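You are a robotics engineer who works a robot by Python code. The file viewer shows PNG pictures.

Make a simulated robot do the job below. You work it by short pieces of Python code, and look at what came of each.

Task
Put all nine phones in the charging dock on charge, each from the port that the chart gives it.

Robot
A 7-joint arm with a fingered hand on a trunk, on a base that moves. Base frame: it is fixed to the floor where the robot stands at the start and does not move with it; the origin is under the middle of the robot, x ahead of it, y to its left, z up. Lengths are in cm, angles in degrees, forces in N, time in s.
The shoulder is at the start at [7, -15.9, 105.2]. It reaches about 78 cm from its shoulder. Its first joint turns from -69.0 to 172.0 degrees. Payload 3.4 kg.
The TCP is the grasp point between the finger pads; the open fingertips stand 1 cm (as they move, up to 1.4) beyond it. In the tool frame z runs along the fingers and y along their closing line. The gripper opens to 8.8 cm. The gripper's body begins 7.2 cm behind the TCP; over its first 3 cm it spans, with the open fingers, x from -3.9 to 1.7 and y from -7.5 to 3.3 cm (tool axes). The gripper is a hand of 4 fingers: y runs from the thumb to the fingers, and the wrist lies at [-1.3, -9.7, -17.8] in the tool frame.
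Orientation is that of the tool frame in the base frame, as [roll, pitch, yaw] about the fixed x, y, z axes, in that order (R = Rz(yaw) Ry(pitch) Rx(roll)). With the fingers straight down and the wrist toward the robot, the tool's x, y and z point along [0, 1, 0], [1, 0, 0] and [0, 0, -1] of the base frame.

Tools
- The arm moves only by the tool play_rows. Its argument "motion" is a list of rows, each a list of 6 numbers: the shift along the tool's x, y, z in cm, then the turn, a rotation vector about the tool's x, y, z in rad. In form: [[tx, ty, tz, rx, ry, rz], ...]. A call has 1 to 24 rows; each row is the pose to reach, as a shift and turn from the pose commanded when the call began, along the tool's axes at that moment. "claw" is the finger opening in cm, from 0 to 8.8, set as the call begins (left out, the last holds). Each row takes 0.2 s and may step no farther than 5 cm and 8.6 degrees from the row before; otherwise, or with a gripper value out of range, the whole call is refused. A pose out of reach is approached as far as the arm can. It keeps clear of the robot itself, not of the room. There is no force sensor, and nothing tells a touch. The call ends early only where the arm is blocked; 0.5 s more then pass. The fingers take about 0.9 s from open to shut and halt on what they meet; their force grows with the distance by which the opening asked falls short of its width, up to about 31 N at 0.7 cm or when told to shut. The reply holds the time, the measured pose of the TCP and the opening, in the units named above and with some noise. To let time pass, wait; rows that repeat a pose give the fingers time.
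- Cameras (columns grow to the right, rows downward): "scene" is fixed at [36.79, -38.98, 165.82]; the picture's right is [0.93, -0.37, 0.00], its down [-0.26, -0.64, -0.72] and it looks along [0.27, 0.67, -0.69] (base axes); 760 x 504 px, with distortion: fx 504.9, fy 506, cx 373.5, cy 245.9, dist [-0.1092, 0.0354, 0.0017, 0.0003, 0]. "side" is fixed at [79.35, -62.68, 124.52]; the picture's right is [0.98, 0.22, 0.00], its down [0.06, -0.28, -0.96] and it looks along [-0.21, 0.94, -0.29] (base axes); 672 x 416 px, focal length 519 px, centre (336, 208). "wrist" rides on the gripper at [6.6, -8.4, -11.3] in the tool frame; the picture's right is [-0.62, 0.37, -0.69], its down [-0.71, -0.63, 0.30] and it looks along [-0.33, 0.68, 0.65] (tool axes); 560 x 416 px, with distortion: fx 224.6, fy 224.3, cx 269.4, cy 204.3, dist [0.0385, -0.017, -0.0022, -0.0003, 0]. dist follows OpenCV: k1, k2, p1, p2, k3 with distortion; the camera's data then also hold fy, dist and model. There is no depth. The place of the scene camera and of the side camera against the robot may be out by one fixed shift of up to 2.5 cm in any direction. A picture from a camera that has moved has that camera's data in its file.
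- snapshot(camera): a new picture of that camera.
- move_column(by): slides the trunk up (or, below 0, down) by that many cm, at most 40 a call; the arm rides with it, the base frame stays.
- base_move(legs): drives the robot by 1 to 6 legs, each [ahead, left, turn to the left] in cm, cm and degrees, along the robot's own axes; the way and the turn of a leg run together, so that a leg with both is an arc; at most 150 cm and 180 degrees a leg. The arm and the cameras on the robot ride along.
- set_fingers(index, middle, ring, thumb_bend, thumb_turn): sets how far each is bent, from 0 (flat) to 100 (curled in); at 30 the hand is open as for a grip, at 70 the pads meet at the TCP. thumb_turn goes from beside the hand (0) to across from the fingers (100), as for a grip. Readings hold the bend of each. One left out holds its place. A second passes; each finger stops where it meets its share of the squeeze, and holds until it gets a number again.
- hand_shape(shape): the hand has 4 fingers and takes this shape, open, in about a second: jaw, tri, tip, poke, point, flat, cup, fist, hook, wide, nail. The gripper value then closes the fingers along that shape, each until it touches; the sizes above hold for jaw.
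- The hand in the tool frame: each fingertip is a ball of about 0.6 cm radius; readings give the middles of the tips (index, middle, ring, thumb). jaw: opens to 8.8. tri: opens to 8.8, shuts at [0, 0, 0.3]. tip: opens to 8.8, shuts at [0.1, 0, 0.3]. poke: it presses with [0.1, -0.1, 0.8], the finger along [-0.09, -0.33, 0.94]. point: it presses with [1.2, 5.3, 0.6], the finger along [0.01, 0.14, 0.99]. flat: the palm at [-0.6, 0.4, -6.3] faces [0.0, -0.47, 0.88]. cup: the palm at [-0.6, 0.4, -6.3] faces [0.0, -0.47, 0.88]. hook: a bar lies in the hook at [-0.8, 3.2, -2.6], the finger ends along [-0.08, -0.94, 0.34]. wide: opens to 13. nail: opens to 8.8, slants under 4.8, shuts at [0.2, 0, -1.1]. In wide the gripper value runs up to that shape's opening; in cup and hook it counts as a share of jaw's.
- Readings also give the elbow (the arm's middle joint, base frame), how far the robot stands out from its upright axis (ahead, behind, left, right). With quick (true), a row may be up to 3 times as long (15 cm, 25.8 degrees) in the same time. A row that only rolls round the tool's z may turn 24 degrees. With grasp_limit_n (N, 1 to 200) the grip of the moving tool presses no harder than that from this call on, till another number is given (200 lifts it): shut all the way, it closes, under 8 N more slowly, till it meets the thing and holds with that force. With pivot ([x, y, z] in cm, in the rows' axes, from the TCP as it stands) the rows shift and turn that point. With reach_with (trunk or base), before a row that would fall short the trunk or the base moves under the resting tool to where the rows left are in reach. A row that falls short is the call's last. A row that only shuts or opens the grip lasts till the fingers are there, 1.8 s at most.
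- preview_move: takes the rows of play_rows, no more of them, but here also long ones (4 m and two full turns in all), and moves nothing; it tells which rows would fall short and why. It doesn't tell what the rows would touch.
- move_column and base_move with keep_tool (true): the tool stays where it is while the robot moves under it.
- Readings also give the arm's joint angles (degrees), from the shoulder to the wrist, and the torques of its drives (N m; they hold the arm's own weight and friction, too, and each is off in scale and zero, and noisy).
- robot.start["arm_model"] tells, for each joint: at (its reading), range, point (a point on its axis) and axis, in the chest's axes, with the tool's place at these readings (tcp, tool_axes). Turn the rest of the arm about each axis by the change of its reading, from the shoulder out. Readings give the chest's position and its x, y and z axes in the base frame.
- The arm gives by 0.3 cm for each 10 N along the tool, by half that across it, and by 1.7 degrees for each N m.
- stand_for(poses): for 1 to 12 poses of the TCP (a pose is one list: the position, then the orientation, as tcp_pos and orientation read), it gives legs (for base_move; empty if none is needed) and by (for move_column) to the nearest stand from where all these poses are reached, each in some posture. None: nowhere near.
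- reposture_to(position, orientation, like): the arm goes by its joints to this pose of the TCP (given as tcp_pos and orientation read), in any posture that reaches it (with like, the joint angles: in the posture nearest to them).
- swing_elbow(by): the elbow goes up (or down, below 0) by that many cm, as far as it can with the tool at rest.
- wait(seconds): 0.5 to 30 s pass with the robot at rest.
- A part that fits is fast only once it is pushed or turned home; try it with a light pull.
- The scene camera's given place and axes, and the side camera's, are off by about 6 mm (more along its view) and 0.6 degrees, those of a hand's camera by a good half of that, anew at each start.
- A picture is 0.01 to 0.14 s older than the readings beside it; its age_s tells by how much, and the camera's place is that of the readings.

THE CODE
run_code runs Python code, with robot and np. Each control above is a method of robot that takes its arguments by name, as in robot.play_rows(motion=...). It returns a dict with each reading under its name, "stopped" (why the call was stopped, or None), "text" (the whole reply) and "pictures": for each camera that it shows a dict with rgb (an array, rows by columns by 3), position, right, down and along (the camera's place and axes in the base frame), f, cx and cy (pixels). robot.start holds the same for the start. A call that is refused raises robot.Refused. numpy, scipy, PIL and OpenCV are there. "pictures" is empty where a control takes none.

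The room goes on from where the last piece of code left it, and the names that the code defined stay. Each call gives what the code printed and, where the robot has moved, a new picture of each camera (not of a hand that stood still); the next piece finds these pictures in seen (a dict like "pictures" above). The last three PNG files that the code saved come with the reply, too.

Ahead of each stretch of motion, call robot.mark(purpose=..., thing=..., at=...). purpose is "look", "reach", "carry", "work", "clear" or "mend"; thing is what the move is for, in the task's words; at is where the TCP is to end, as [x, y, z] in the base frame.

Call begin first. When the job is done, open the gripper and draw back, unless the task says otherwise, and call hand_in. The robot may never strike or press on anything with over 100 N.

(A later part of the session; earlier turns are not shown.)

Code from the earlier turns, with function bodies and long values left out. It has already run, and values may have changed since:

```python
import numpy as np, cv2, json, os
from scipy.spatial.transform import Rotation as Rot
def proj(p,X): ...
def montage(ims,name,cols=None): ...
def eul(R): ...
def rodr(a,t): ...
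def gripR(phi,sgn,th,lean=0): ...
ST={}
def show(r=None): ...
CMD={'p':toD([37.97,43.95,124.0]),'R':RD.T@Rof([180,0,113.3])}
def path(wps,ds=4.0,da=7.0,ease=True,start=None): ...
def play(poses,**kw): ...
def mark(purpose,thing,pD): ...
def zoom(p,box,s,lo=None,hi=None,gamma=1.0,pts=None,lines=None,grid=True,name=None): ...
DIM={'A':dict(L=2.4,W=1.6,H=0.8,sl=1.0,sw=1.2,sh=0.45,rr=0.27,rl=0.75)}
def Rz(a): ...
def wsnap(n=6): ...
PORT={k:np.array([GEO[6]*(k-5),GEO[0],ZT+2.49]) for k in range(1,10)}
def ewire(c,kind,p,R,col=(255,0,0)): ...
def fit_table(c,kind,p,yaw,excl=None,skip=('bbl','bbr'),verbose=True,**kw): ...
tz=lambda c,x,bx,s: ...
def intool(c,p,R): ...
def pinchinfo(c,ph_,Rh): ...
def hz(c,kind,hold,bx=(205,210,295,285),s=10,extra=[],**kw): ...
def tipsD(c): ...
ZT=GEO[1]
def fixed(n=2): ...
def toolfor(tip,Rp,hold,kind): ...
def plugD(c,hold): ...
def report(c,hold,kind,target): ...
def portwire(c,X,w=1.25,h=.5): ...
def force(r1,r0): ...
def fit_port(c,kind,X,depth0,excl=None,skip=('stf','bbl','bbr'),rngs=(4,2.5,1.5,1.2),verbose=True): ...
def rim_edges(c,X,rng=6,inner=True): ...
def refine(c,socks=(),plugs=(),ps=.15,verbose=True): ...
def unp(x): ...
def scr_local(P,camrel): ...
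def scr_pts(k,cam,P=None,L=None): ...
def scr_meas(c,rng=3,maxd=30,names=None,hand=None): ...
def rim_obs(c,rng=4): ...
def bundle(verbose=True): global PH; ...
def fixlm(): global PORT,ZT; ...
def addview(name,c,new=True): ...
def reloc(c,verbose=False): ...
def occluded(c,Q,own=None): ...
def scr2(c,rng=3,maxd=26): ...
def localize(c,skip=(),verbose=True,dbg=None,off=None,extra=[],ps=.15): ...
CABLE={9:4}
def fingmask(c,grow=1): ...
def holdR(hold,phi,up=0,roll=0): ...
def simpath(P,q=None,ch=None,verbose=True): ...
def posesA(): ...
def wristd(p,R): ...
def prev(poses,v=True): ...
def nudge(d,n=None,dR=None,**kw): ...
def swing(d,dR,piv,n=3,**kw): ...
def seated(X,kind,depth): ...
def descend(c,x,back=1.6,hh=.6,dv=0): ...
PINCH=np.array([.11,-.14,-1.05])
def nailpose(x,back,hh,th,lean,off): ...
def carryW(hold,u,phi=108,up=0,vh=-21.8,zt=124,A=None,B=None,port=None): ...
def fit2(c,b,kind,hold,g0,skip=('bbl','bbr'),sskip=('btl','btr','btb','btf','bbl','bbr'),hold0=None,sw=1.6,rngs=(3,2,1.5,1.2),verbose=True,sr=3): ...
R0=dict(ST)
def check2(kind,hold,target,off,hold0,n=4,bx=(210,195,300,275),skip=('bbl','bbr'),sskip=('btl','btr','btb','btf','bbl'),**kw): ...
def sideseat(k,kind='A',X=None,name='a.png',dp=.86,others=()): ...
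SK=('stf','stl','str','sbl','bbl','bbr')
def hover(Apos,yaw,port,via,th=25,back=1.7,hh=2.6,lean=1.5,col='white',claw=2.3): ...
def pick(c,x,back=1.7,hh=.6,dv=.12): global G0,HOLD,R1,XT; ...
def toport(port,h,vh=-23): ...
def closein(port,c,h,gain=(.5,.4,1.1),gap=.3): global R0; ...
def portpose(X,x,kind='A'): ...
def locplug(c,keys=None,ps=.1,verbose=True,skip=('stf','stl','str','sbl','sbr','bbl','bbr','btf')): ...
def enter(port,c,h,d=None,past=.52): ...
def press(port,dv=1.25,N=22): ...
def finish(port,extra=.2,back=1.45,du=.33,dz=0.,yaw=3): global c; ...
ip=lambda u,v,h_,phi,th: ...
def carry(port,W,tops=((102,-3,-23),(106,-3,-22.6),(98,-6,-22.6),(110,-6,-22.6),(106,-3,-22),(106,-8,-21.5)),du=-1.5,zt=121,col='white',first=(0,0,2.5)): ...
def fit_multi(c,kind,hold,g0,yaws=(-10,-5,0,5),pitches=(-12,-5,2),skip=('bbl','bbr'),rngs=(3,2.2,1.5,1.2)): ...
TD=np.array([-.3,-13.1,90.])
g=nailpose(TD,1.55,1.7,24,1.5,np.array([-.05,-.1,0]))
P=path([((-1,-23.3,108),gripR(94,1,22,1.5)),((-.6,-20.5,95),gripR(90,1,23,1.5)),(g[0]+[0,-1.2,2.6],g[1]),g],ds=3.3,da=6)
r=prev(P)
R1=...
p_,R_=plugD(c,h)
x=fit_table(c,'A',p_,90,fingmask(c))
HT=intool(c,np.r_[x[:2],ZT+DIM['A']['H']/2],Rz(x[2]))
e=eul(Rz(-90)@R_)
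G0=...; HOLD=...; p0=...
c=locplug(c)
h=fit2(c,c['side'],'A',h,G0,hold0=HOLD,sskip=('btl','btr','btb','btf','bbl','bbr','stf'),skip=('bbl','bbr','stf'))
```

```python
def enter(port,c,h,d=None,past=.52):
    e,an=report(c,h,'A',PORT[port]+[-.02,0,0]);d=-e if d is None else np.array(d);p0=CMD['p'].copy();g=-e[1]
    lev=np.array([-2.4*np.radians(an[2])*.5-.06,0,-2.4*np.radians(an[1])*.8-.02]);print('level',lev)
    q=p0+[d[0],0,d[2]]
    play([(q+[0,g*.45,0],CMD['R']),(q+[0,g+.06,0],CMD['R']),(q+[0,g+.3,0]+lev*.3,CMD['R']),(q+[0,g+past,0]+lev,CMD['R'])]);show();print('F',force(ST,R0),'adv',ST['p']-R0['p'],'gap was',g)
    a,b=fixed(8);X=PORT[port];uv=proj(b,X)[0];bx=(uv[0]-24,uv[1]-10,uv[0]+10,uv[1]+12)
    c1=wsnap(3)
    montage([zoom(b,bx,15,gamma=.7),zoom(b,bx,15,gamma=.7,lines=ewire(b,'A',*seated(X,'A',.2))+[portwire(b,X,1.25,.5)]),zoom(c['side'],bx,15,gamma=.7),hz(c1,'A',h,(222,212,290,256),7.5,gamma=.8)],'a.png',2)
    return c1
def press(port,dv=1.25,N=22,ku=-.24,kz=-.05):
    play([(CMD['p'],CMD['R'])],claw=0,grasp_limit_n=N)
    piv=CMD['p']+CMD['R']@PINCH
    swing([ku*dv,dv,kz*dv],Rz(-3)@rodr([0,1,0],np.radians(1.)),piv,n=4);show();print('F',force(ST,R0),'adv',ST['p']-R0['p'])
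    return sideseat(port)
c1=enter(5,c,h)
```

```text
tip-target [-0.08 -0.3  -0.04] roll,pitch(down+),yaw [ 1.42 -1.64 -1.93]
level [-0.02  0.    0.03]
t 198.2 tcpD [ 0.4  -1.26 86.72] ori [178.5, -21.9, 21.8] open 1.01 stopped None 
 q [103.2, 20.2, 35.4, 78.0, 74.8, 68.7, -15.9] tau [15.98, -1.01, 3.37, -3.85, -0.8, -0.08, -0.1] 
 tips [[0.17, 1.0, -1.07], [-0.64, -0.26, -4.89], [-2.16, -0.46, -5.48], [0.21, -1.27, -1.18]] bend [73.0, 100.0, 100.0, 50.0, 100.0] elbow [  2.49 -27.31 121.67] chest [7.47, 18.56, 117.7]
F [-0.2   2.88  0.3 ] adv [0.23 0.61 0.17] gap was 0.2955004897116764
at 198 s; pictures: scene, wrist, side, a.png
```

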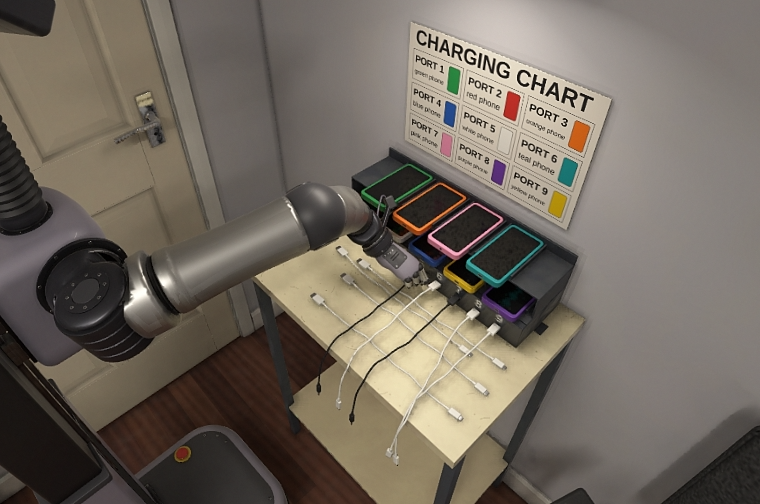

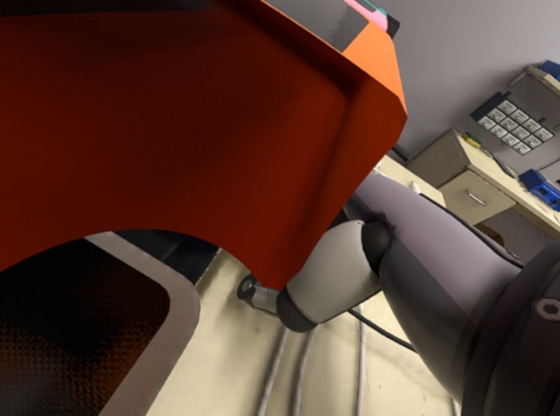

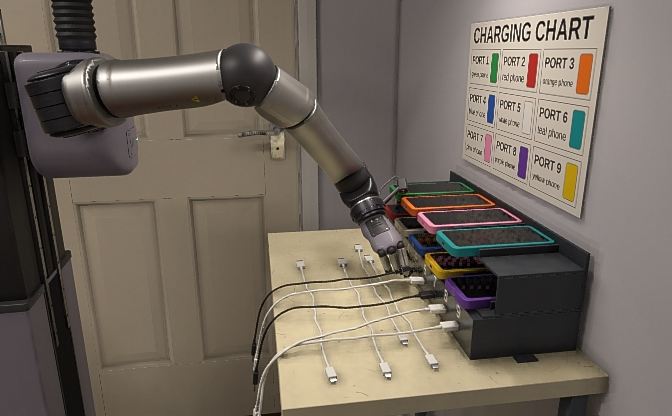

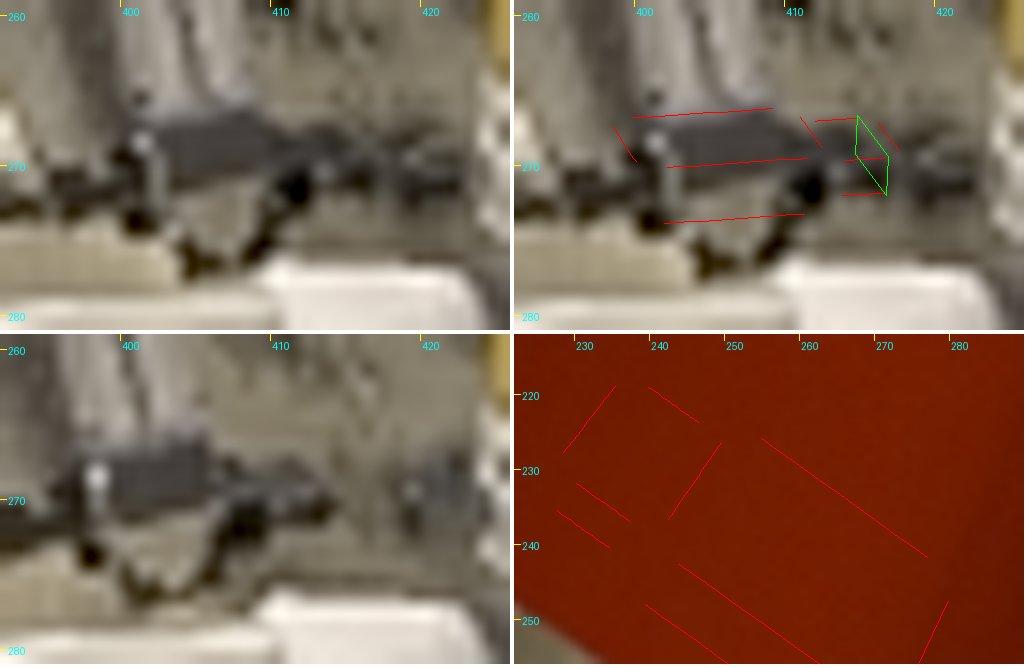

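```python
b=press(5,dv=1.3,ku=-.3,kz=-.08)
```

```text
t 200.1 tcpD [-0.01 -0.37 86.4 ] ori [179.5, -21.9, 18.4] open 0.91 stopped None 
 q [100.7, 18.5, 36.9, 72.0, 77.9, 69.4, -17.6] tau [19.61, -2.32, 5.07, -6.39, -2.0, -1.51, 0.08] 
 tips [[0.12, 1.09, -1.11], [-0.64, -0.26, -4.89], [-2.16, -0.46, -5.48], [0.07, -1.13, -1.31]] bend [73.0, 100.0, 100.0, 50.0, 100.0] elbow [  1.92 -26.98 120.5 ] chest [7.21, 18.44, 117.52]
F [-2.31 12.95  0.64] adv [-0.18  1.5  -0.15]
at 200 s; pictures: scene, wrist, side, a.png
```

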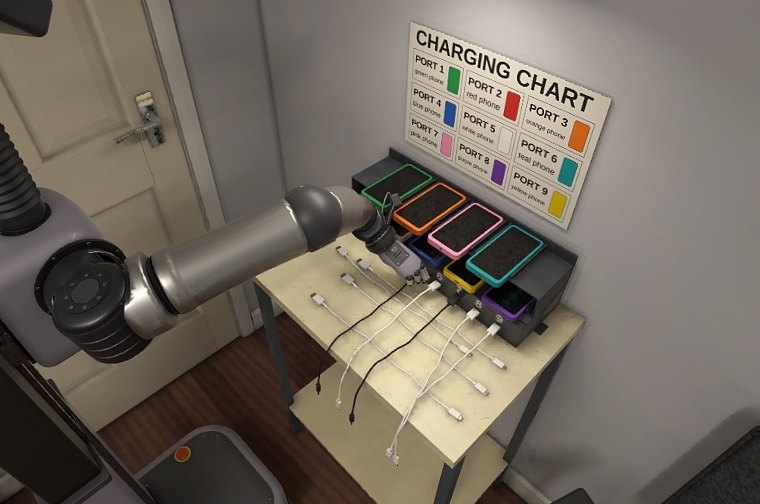

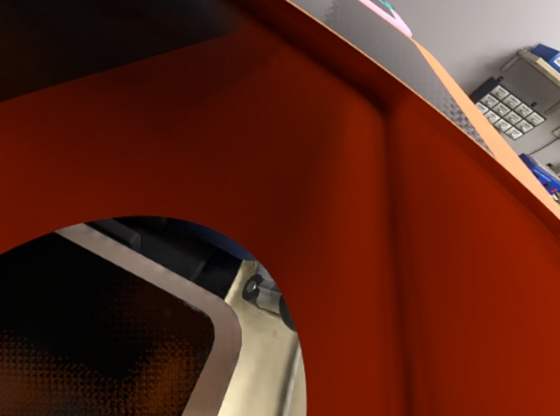

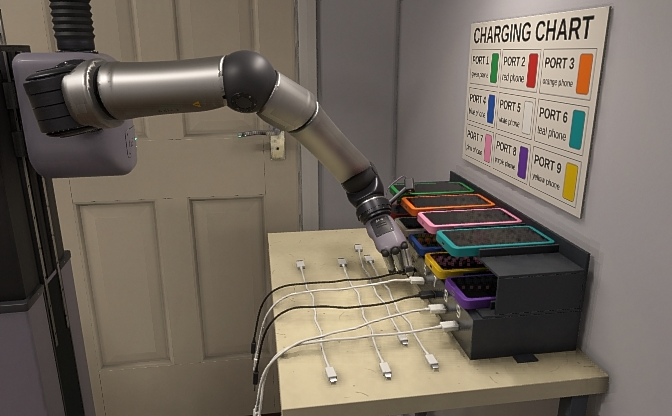

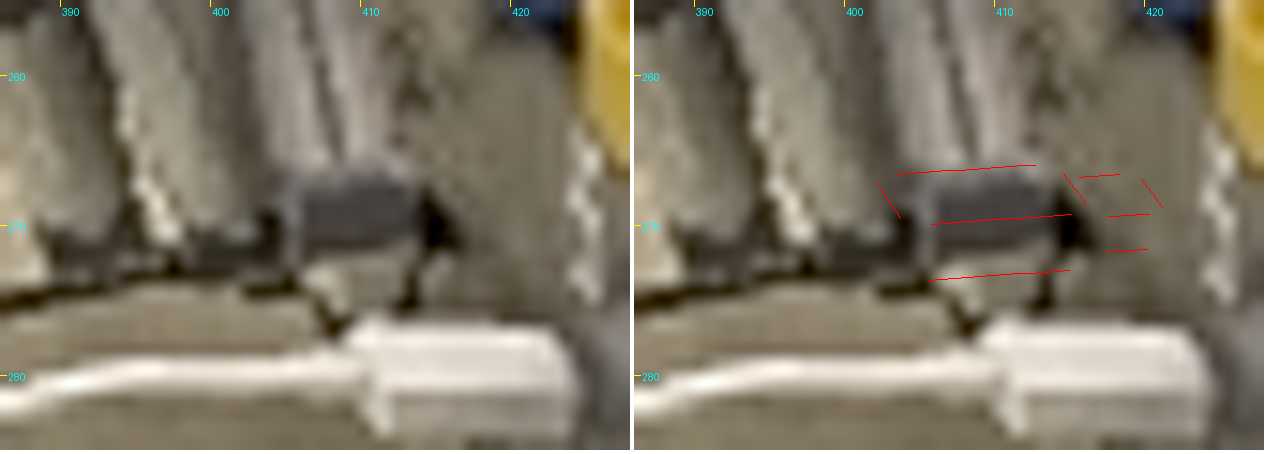

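```python
pA=ST['p'].copy();p0=CMD['p'].copy();R_=CMD['R'].copy()
play([(p0+[.03,-.03,.16],R_),(p0+[.06,0,.3],R_),(p0+[.04,.2,.32],R_),(p0+[.02,.4,.32],R_)]);show();print('F',force(ST,R0),'adv',ST['p']-pA)
b1=b;b=sideseat(5)
```

```text
t 201.1 tcpD [ 0.19 -0.01 86.64] ori [179.7, -21.6, 18.4] open 0.93 stopped None 
 q [100.6, 18.2, 37.2, 70.8, 78.4, 69.5, -18.7] tau [22.12, -2.25, 5.31, -7.47, -2.43, -1.37, 0.1] 
 tips [[0.12, 1.09, -1.11], [-0.64, -0.26, -4.89], [-2.16, -0.46, -5.48], [0.05, -1.19, -1.28]] bend [73.0, 100.0, 100.0, 50.0, 100.0] elbow [  1.99 -26.82 120.44] chest [7.34, 18.42, 117.54]
F [-2.04 13.7   4.6 ] adv [0.19 0.35 0.24]
at 201 s; pictures: scene, wrist, side, a.png
```

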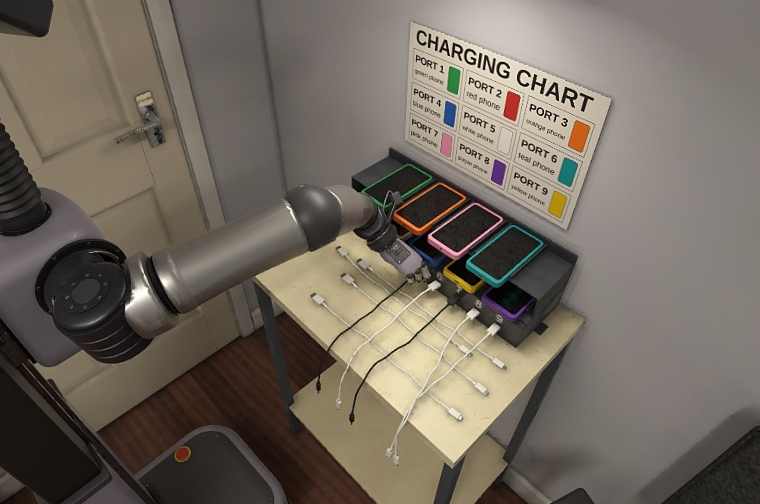

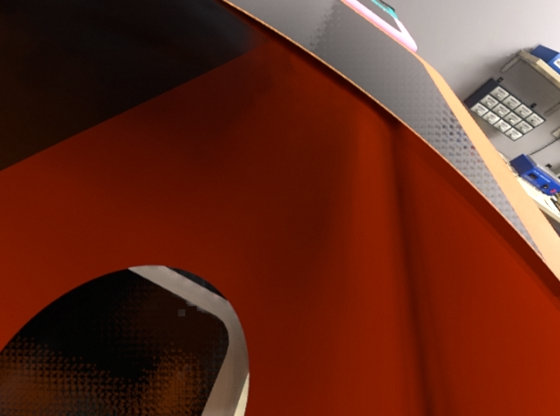

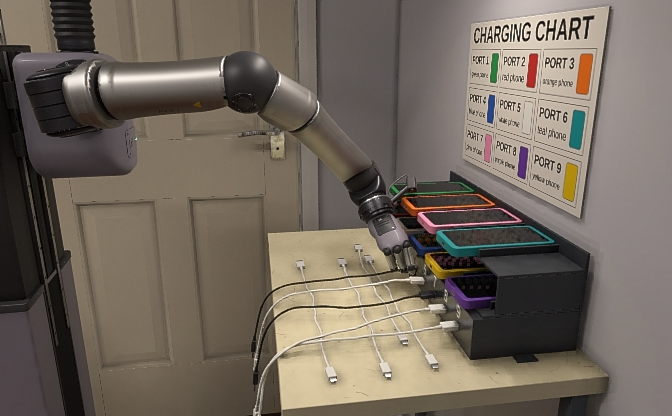

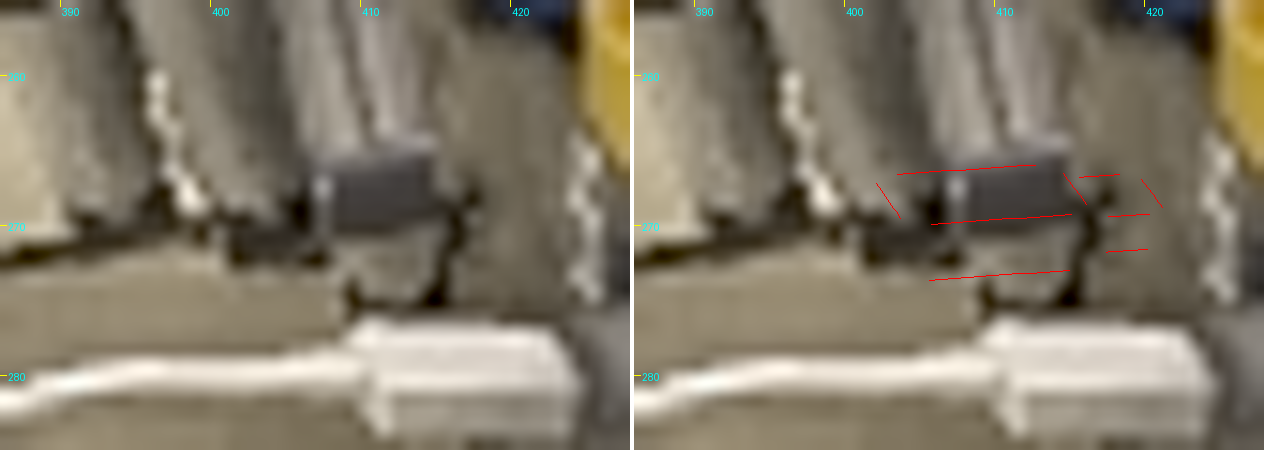

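```python
finish(5,extra=.15,back=1.35,du=.25,dz=-.12);CABLE[5]=9
```

```text
F [-3.72 16.3   3.65] adv [-0.02  0.04 -0.01]
pull F [-0.27 -4.    1.93] adv [-0.13 -0.35  0.01] [[0.2, 1.07, -0.99], [-0.64, -0.26, -4.89], [-2.16, -0.46, -5.48], [0.17, -1.28, -1.23]]
t 205.4 tcpD [ 0.13 -3.47 88.33] ori [179.6, -21.9, 21.5] open 2.38 stopped None 
 q [108.3, 23.3, 34.8, 87.4, 74.0, 70.1, -12.4] tau [14.98, -0.47, 3.13, -2.43, -0.29, 0.42, -0.15] 
 tips [[0.2, 1.74, -0.97], [-0.76, -0.4, -3.97], [-2.13, -0.6, -4.64], [0.27, -1.72, -1.07]] bend [70.0, 93.0, 95.0, 50.0, 100.0] elbow [  4.49 -28.3  123.87] chest [7.57, 18.62, 117.57]
loc +- [0.02 0.01 0.01] pts 2/3 edges 28/30 | tcp [ 0.17 -3.56 88.22] off [-0.04 -0.1  -0.18] [0.09 0.   0.08]
depth,du,dz,roll,pitch,yaw [ 0.89 -0.01 -0.    2.2  -0.36 -0.71] +- [0.03 0.03 0.03 1.19 3.6  2.21] rms 0.32 10
depth,du,dz,roll,pitch,yaw [ 0.78 -0.01 -0.   -4.43  4.03 -2.34] +- [0.02 0.04 0.03 1.11 2.2  2.  ] rms 0.11 10
depth,du,dz,roll,pitch,yaw [ 0.84 -0.03 -0.01 -0.13 -1.38 -0.4 ] +- [0.03 0.04 0.03 0.88 2.78 3.61] rms 0.04 8
at 205 s; pictures: scene, wrist, side, b.png, a.png
```

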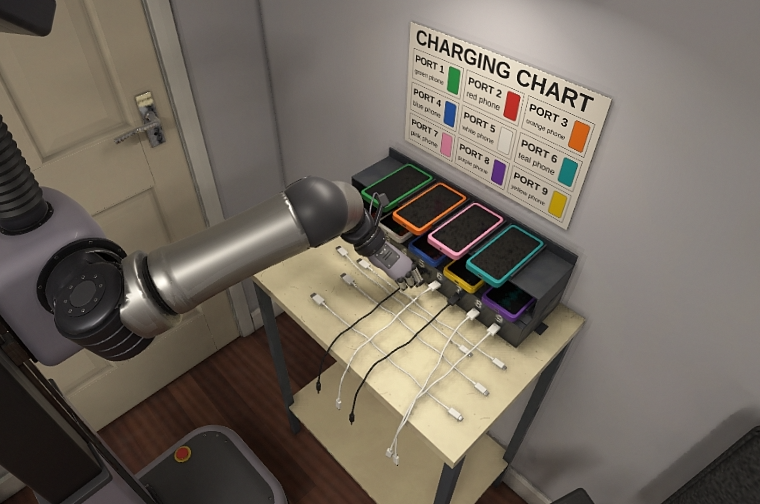

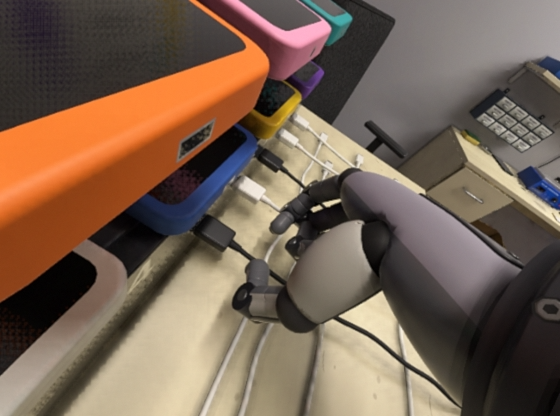

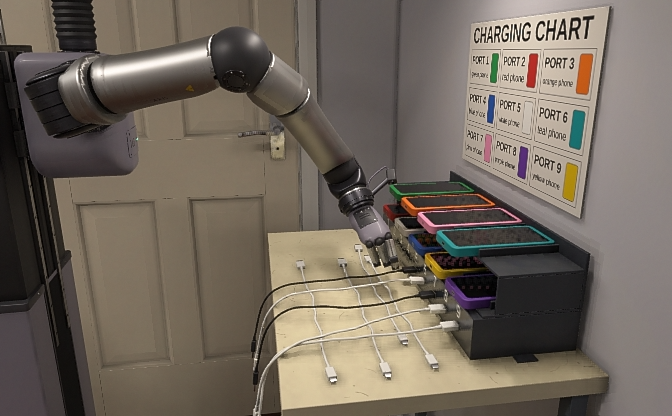

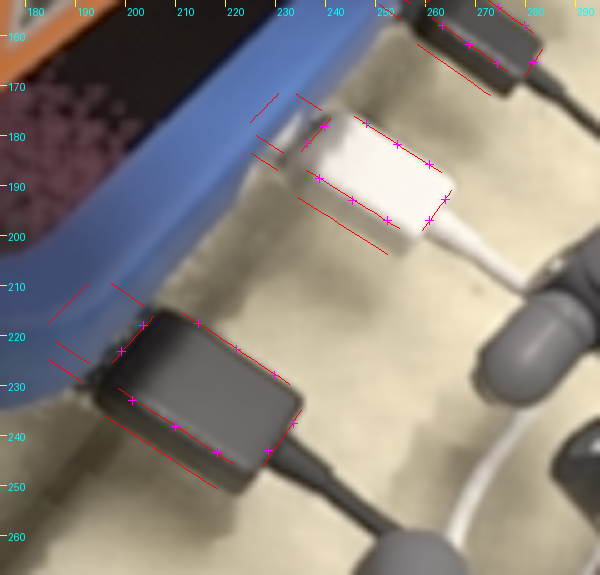

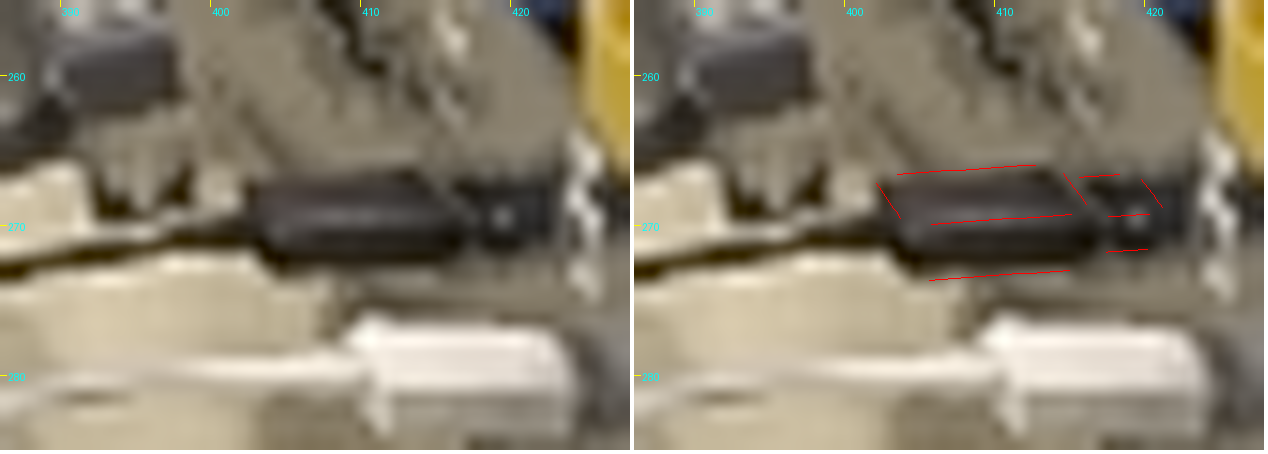

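```python
a,b=fixed(16);c=localize(wsnap(10),off=c['off'])
ims=[]
for k in(5,6,7,8,9):
    uv=proj(b,PORT[k])[0];bx=(uv[0]-30,uv[1]-8,uv[0]+10,uv[1]+8)
    ims.append(zoom(b,bx,15,gamma=.8,lines=ewire(b,'A',*seated(PORT[k],'A',.86))))
    uv=proj(c,PORT[k]-[0,1.3,0])[0];s_=np.linalg.norm(PORT[k]-c['position'])/15
    x_,p_=fit_port(c,'A',PORT[k],.85,fingmask(c),skip=SK+('btf',))
    ims.append(zoom(c,(uv[0]-45/s_,uv[1]-20/s_,uv[0]+45/s_,uv[1]+20/s_),6*s_,gamma=.8,lines=ewire(c,'A',*seated(PORT[k],'A',.86)),grid=False))
montage(ims,'a.png',2)
```

```text
loc +- [0.02 0.01 0.01] pts 2/3 edges 28/30 | tcp [ 0.17 -3.56 88.22] off [-0.04 -0.1  -0.18] [0.09 0.01 0.08]
depth,du,dz,roll,pitch,yaw [ 0.87 -0.01 -0.01  2.47  0.51 -1.19] +- [0.03 0.03 0.03 1.24 4.27 2.75] rms 0.29 8
depth,du,dz,roll,pitch,yaw [ 0.79 -0.02 -0.   -4.15  3.36 -1.48] +- [0.03 0.04 0.03 1.19 2.84 2.62] rms 0.14 8
depth,du,dz,roll,pitch,yaw [ 0.84 -0.03 -0.01 -0.08 -1.4  -0.41] +- [0.03 0.05 0.03 0.89 2.79 3.62] rms 0.05 7
depth,du,dz,roll,pitch,yaw [ 0.82 -0.   -0.   -1.73  0.09 -0.09] +- [0.03 0.04 0.03 1.16 2.4  3.76] rms 0.06 5
depth,du,dz,roll,pitch,yaw [ 0.85 -0.01 -0.01 -3.6  -0.2  -0.12] +- [0.06 0.05 0.03 1.7  2.2  3.84] rms 0.25 5
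at 205 s; pictures: a.png
```

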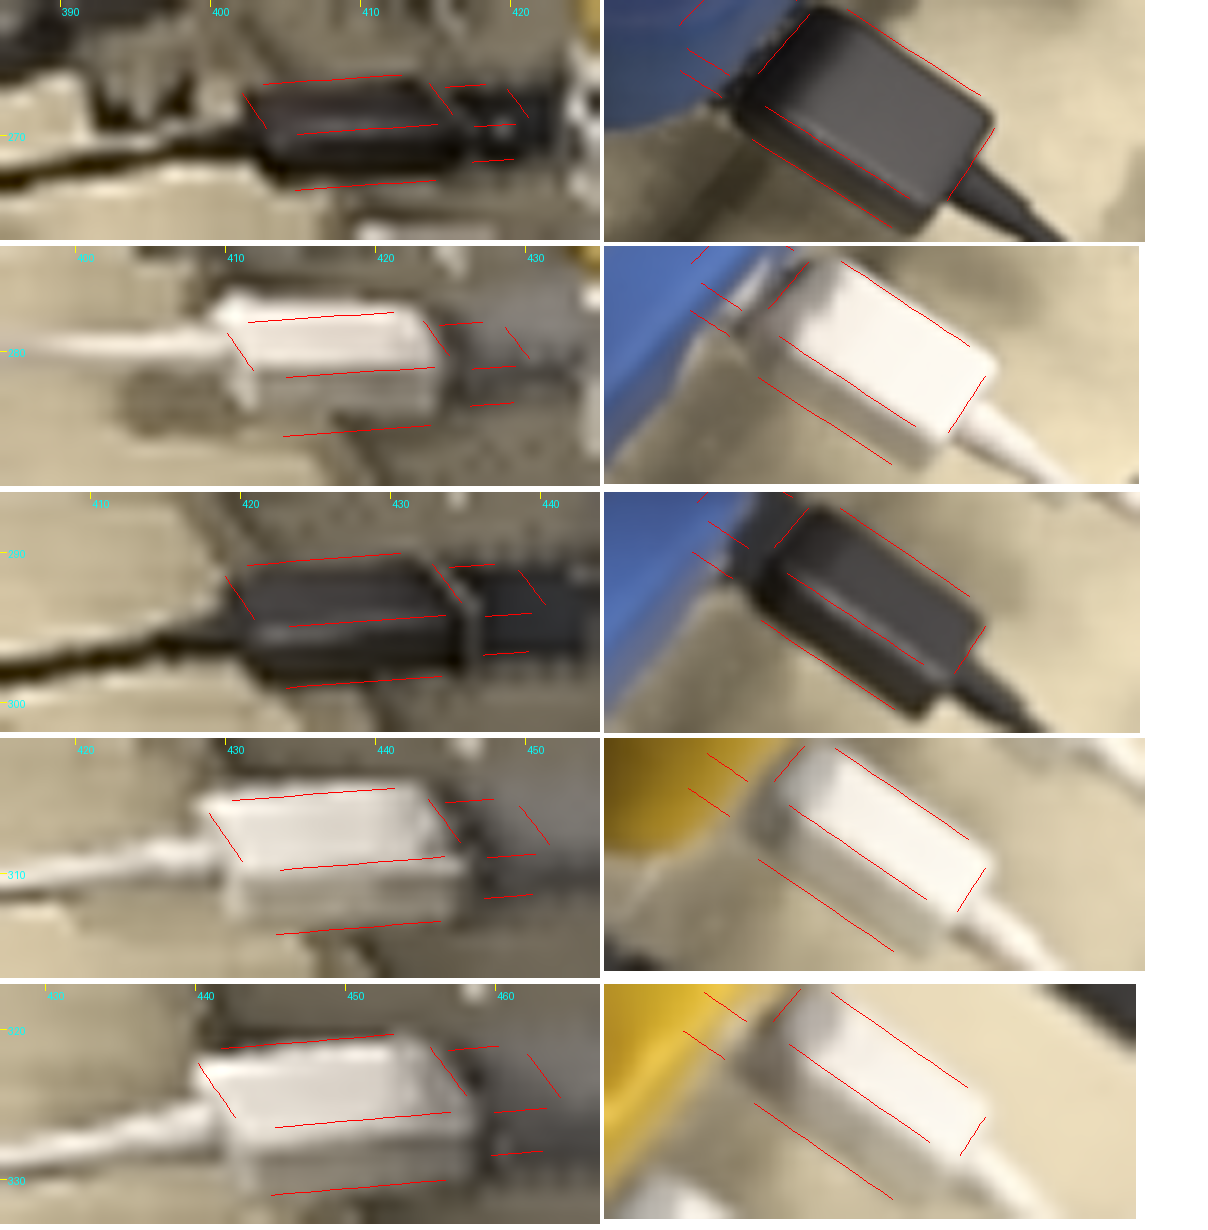

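```python
c,x=hover((-18.73,-6.84),180,1,[((-3,-6.5,91.5),gripR(108,1,23)),((-11,-8,92),gripR(155,1,24))],th=24)
```

```text
every row is in reach
t 208.7 tcpD [-17.21  -6.48  86.56] ori [178.7, -24.1, 112.0] open 2.38 stopped None 
 q [108.0, 29.3, 34.3, 100.4, 18.8, 21.8, -37.9] tau [13.18, -0.68, 4.23, -2.13, -0.26, 0.21, -0.12] 
 tips [[0.2, 1.74, -0.97], [-0.76, -0.4, -3.97], [-2.13, -0.6, -4.64], [0.27, -1.72, -1.07]] bend [70.0, 93.0, 95.0, 50.0, 100.0] elbow [  6.77 -29.18 123.09] chest [7.42, 18.56, 117.78]
loc +- [0.02 0.02 0.02] pts 8/8 edges 30/30 | tcp [-17.22  -6.66  86.39] off [-0.06 -0.08 -0.02] [-0.22  0.19  0.08]
plug on table [-18.4   -6.19 174.26] +- [0.01 0.01 0.59] rms 0.27 16
[[-17.01  -4.95   2.5 ]
 [-17.03  -8.41   2.54]]
at 209 s; pictures: scene, wrist, side, a.png
```

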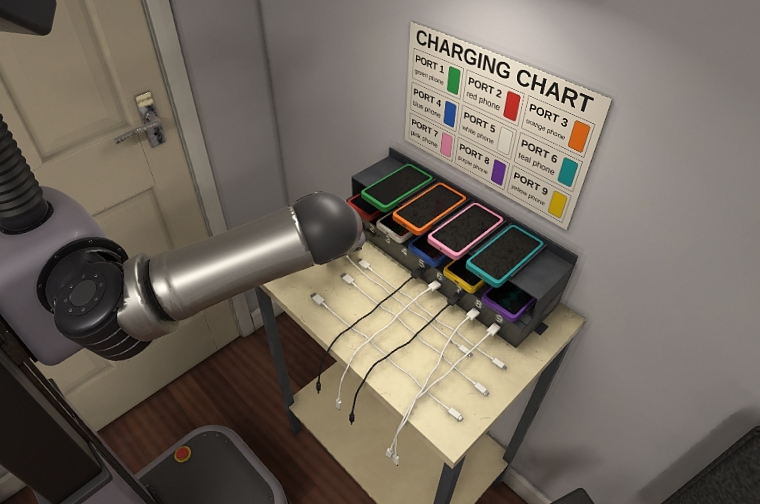

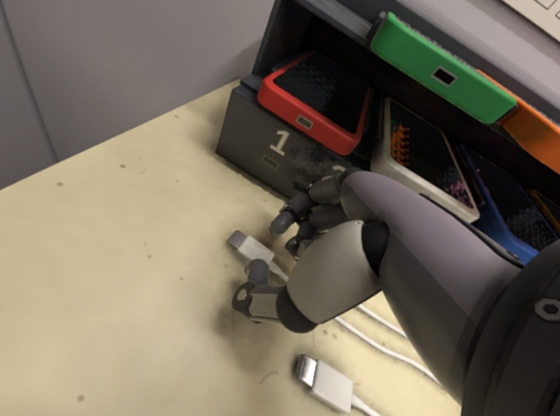

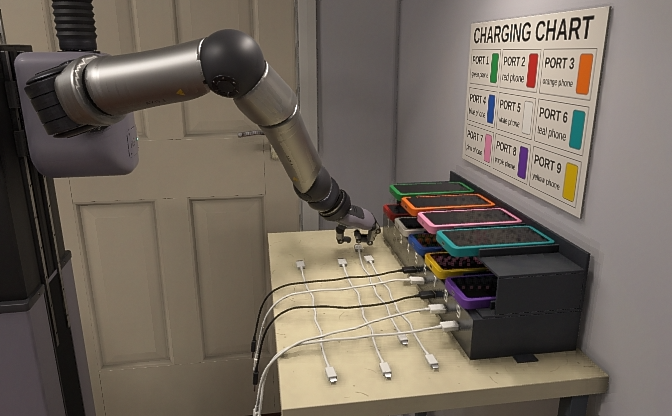

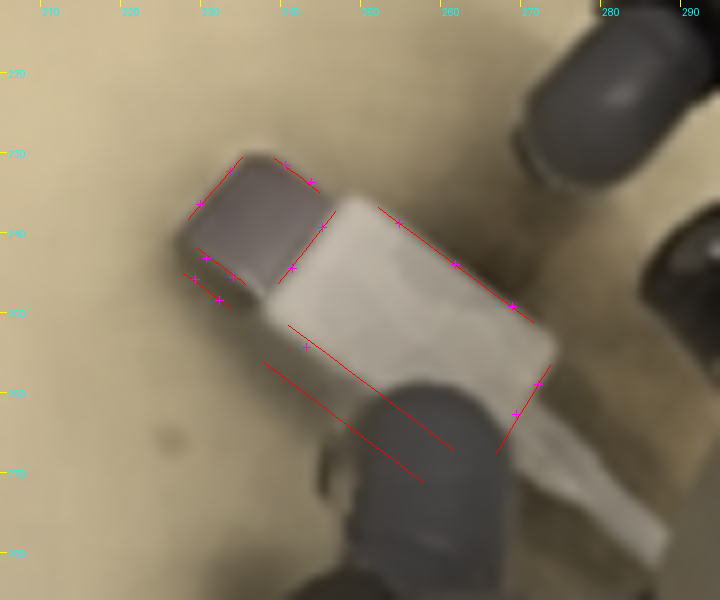

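```python
DTH=0
def descend(c,x,back=1.6,hh=.6,dv=0):
    tp=tipsD(c);tg=np.r_[x[:2],hh]-back*Rz(x[2])[:,0]+[0,dv,0];d=tg-tp.mean(0)
    ang=(x[2]-np.degrees(np.arctan2(c['tcp'][1][1,0],c['tcp'][1][0,0]))+180)%360-180
    print('move',d,'yaw',ang)
    p0,R0_=CMD['p'].copy(),CMD['R'].copy();pc=p0+R0_@np.array(c['st']['fingertips'])[[0,3]].mean(0);P=[]
    for a_,b_ in((.6,.3),(1,.62),(1,.87),(1,1)):
        Q=Rz(ang*a_)@rodr(R0_[:,1],np.radians(DTH*a_));P.append((pc+Q@(p0-pc)+d*[a_,a_,b_],Q@R0_))
    return P
DTH=-2.5;print(np.degrees(np.arccos(-descend(c,x)[-1][1][2,2])))
```

```text
move [ 0.21  0.33 -1.92] yaw -6.395716065470879
21.54978847710648
at 209 s; pictures: none, as the robot has not moved
```

```python
c,x=pick(c,x,back=1.72);DTH=0
```

```text
move [ 0.33  0.44 -1.92] yaw -6.395716065470879
loc +- [0.02 0.01 0.02] pts 8/8 edges 6/6 | tcp [-16.87  -6.25  84.51] off [-0.08 -0.12  0.02] [-0.28  0.16  0.28]
F [ 1.51 -2.07  1.96] tips [[-16.51  -4.56   0.62]
 [-16.91  -7.99   0.67]]
t 211.4 tcpD [-16.88  -6.25  84.77] ori [178.7, -21.6, 106.0] open 1.15 stopped None 
 q [105.3, 26.4, 34.7, 99.1, 22.8, 28.9, -37.0] tau [13.8, -0.51, 3.88, -1.86, -0.22, 0.13, -0.16] 
 tips [[0.35, 1.12, -1.04], [-0.69, -0.36, -4.47], [-2.07, -0.59, -5.12], [0.24, -1.43, -1.24]] bend [73.0, 97.0, 99.0, 50.0, 100.0] elbow [  5.69 -28.29 122.25] chest [7.42, 18.58, 117.8]
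F [ 1.47 -2.32  2.41]
loc +- [0.02 0.01 0.02] pts 9/9 edges 4/4 | tcp [-16.85  -6.27  84.49] off [-0.07 -0.14  0.01] [-0.28  0.16  0.28]
plug on table [-18.48  -6.35 174.67] +- [0.01 0.01 0.59] rms 0.29 16
[[-16.68  -5.19   0.71]
 [-16.78  -7.74   0.8 ]]
[[-1.68 -1.33  0.34]
 [-1.82  1.23  0.43]]
at 211 s; pictures: scene, wrist, side, a.png
```

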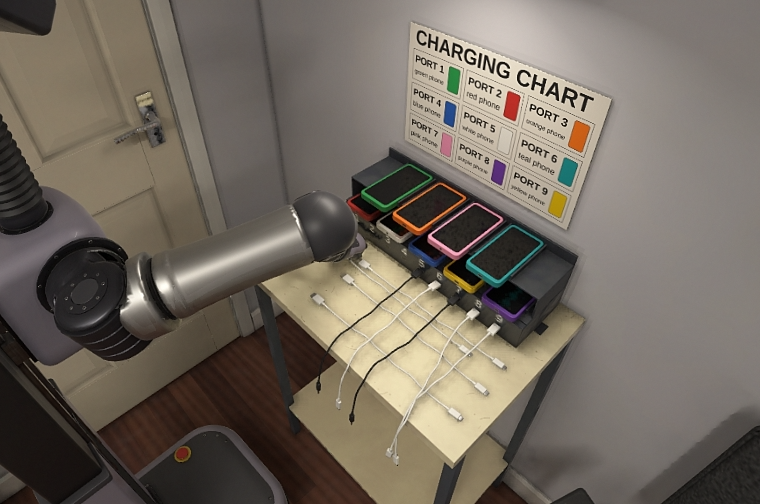

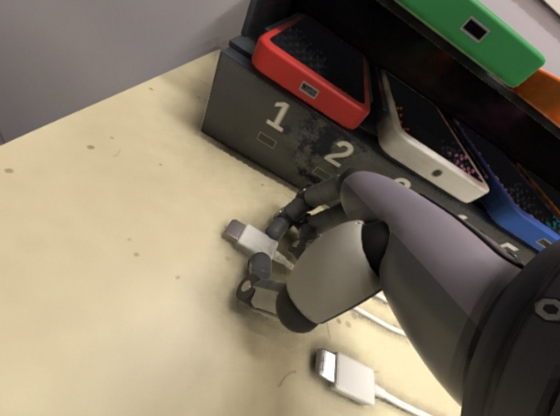

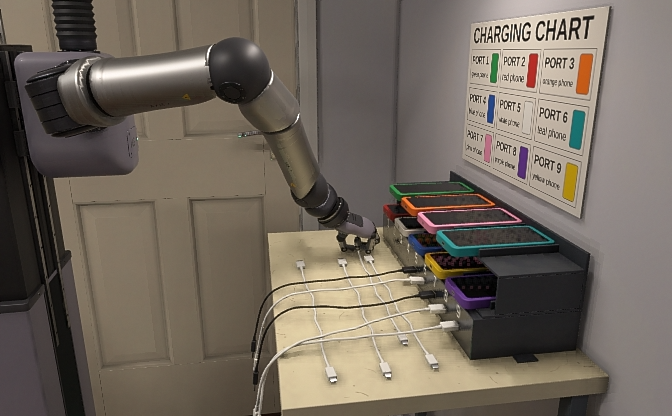

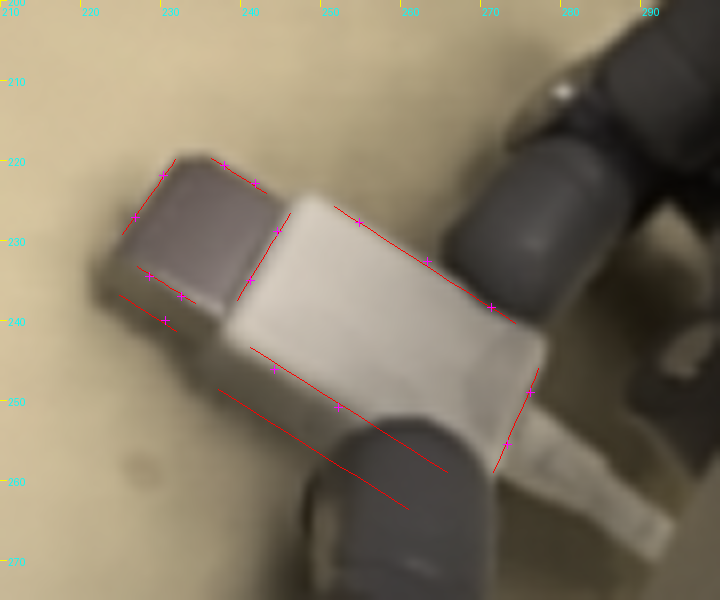

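```python
def regrip(c,x,dz):
    global HOLD,G0
    p0=CMD['p'].copy();play([(p0,CMD['R']),(p0+[0,0,dz],CMD['R'])],claw=2.0);print('F',force(ST,R1))
    play([(CMD['p'],CMD['R'])],claw=0,grasp_limit_n=7);show();print('F',force(ST,R1))
    c=localize(wsnap(4),off=c['off']);x=fit_table(c,'A',x,x[2],fingmask(c),rngs=(5,3.5,2.5,1.5,1.2));print(tipsD(c))
    HOLD=intool(c,np.r_[x[:2],ZT+DIM['A']['H']/2],Rz(x[2]));G0=pinchinfo(c,*HOLD);print(G0)
    tz(c,x,(210,200,300,275),8).save('a.png');return c,x
c,x=regrip(c,x,-.22)
```

```text
F [ 0.04 -0.91 -1.73]
t 213.7 tcpD [-16.89  -6.28  84.45] ori [178.7, -21.6, 105.9] open 1.45 stopped None 
 q [105.0, 26.4, 34.8, 99.1, 22.6, 29.0, -36.9] tau [12.89, -0.72, 3.73, -1.86, -0.28, 0.27, -0.15] 
 tips [[0.33, 1.09, -1.16], [-0.74, -0.36, -4.1], [-2.13, -0.67, -4.78], [0.14, -1.37, -1.37]] bend [73.0, 94.0, 96.0, 50.0, 100.0] elbow [  5.83 -28.4  122.06] chest [7.41, 18.58, 117.8]
F [ 0.6  -0.58 -0.29]
loc +- [0.02 0.01 0.02] pts 8/8 edges 0/0 | tcp [-16.91  -6.34  84.33] off [-0.12 -0.21  0.07] [-0.25  0.19  0.38]
plug on table [-18.48  -6.38 175.89] +- [0.01 0.01 0.52] rms 0.23 15
[[-16.68  -5.29   0.66]
 [-16.68  -7.77   0.73]]
[[-1.72 -1.21  0.29]
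 [-1.89  1.25  0.36]]
at 214 s; pictures: scene, wrist, side, a.png
```

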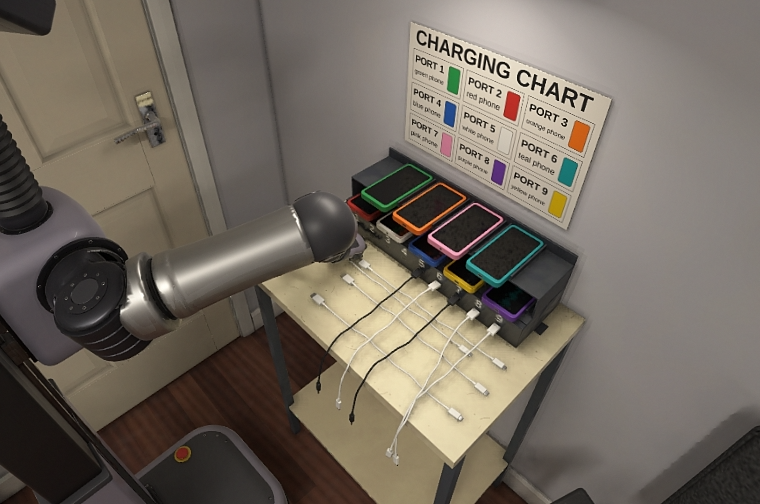

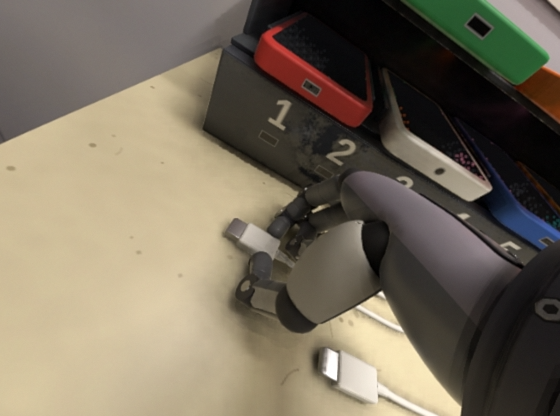

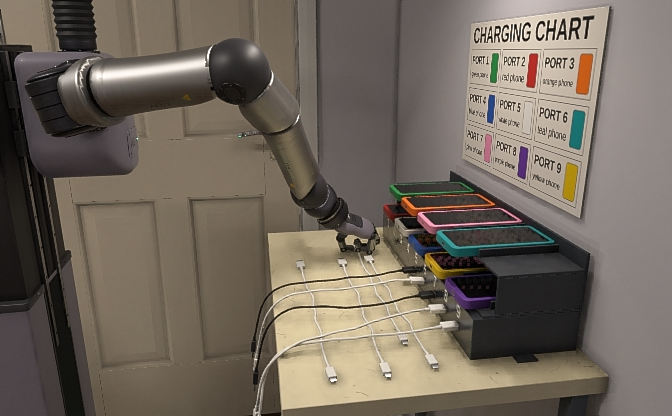

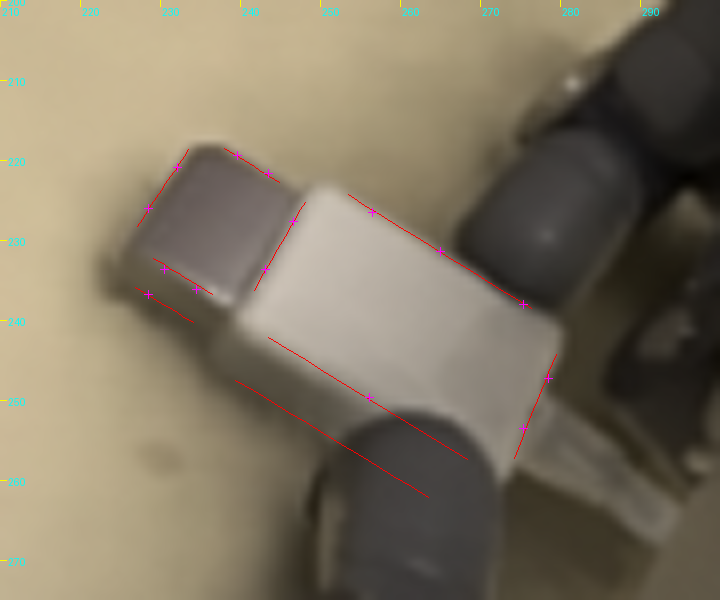

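```python
WL=lambda v0,uL,ut:[((uL+9,v0,90.5),holdR(HOLD,180,2)),((uL,v0-1,99.5),holdR(HOLD,180,8)),((uL+2,v0-2,111.5),holdR(HOLD,162,10)),(((uL+2+ut)/2,v0-4,119.5),holdR(HOLD,130,8))]
c,h=carry(1,WL(-7.5,-36,-21),tops=((98,-1,-23.5),(104,-1,-23),(110,-3,-23)),du=-1,first=(-1,-.3,2))
h=fit_multi(c,'A',HOLD,G0);hz(c,'A',h,(210,200,300,275),7).save('a.png')
```

```text
every row is in reach
98 -1 -23.5 24
t 221.0 tcpD [-20.99 -23.42 121.08] ori [178.9, -20.6, 28.1] open 1.09 stopped None 
 q [159.6, 6.9, 61.9, 105.1, 124.9, 100.0, -18.1] tau [7.71, 2.49, 1.53, -4.95, -0.32, 0.41, -0.14] 
 tips [[0.34, 1.08, -0.98], [-0.74, -0.2, -4.86], [-2.18, -0.22, -5.48], [0.22, -1.24, -1.08]] bend [73.0, 100.0, 100.0, 50.0, 100.0] elbow [ -4.1  -43.29 143.41] chest [7.49, 18.76, 117.63]
in hand d [ 0.07  0.17  0.03 -2.18  4.19 -1.22] +- [0.02 0.04 0.05 1.39 2.33 1.39] rms 0.41 12 tip [2.54 0.09 0.46]
multi score 13.3 of 16 turn from hold [-1.88  0.11 -4.18] tip [2.65 0.09 0.22]
at 221 s; pictures: scene, wrist, side, a.png
```

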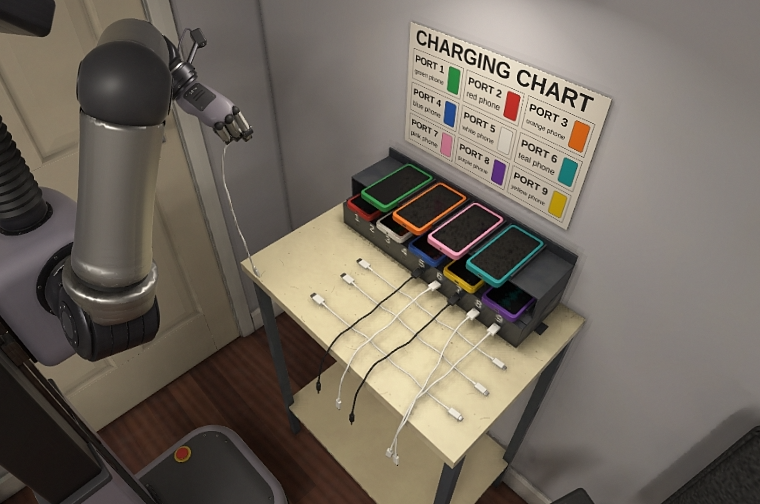

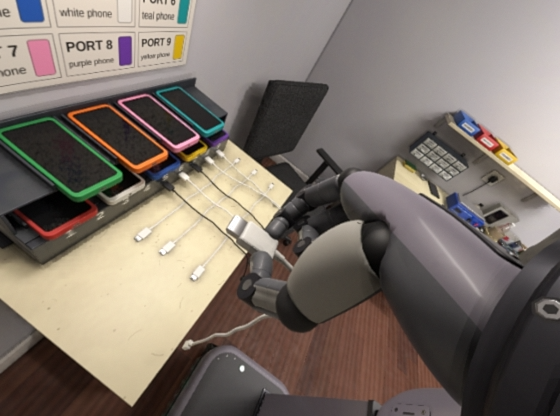

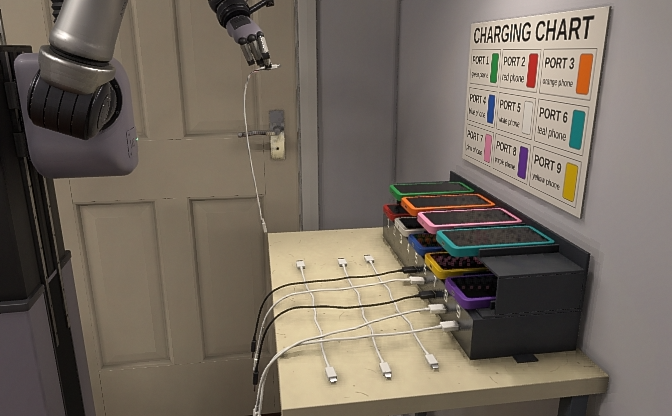

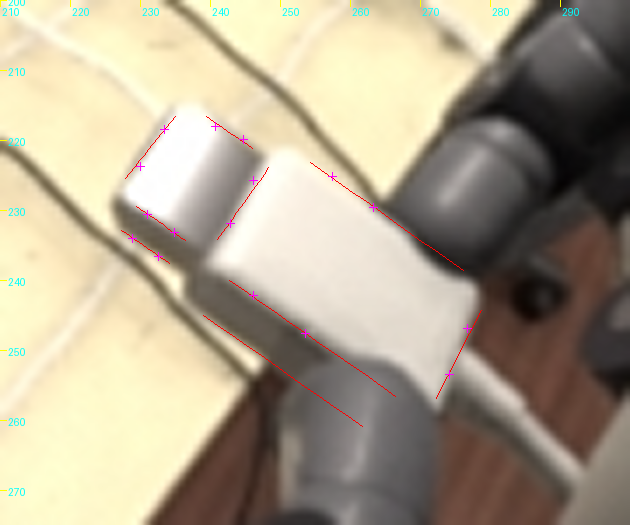

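```python
def toport(port,h,vh=-23.3,ex=2.4):
    u=PORT[port][0]
    e=Rot.from_matrix(HOLD[1].T@h[1]).as_rotvec();e[0]*=.15;e[2]*=.4;hh=(h[0],HOLD[1]@Rot.from_rotvec(e).as_matrix())
    pre=toolfor(PORT[port]+[0.1,-2.0,0.1],Rz(90),hh,'A')
    P=path([((u-1,vh,108),holdR(HOLD,94,-2)),((u-.5,-18.5,97),holdR(hh,90,0)),((u,-9.5,89.5),holdR(hh,90,0)),pre],ds=3.3,da=6)
    r=prev(P+[(pre[0]+[-.4,2+ex,0],Rz(-3)@pre[1])])
    if not r['text'].startswith('every'): return None,None
    play(P);show()
    c=localize(wsnap(3),off=np.array([-.1,-.15,0]));h1=fit_multi(c,'A',HOLD,G0,yaws=(-5,0,4),pitches=(-8,0))
    return check2('A',h1,PORT[port],c['off'],HOLD)
c_,h_=toport(1,h)
if c_: c,h=c_,h_
```

```text
every row is in reach
t 227.2 tcpD [-20.15  -3.77  86.96] ori [179.1, -21.3, 21.7] open 1.09 stopped None 
 q [101.9, -14.0, 30.8, 61.9, 102.0, 73.6, -12.1] tau [15.06, 0.65, 1.44, -3.57, -0.46, 0.23, -0.11] 
 tips [[0.24, 1.08, -1.01], [-0.74, -0.2, -4.86], [-2.18, -0.22, -5.48], [0.32, -1.36, -1.2]] bend [73.0, 100.0, 100.0, 50.0, 100.0] elbow [-13.23 -28.07 121.06] chest [7.41, 18.59, 117.72]
loc +- [0.02 0.02 0.03] pts 0/2 edges 22/22 | tcp [-20.1   -4.05  86.8 ] off [-0.17 -0.19  0.01] [-0.26  0.22  0.02]
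multi score 12.1 of 16 turn from hold [ 0.95 -3.38 -4.63] tip [2.78 0.01 0.06]
loc +- [0.02 0.02 0.02] pts 1/2 edges 22/22 | tcp [-20.18  -4.05  86.86] off [-0.24 -0.2   0.08] [-0.16  0.46  0.07]
in hand d [-0.01  0.01 -0.02 -1.53  2.83 -0.34] +- [0.01 0.02 0.03 1.18 1.88 1.19] rms 0.42 16 tip [2.74 0.03 0.18]
tip-target [-0.16 -2.13  0.24] roll,pitch(down+),yaw [ 0.31 -0.41 -3.25]
joint d [ 0.01 -0.01 -0.04 -0.72 -4.7  -2.38] side res [('stl', 0.06), ('bbr', -0.04), ('bbr', 0.15), ('str', -0.2), ('sbr', 0.2), ('stf', 0.09)]
tip-target [-0.3  -2.13  0.46] roll,pitch(down+),yaw [ 0.12 -4.64 -0.67]
same hold: tip-target [-0.19 -2.14  0.36] roll,pitch(down+),yaw [ 1.83 -3.24 -2.96]
at 228 s; pictures: scene, wrist, side, a.png
```

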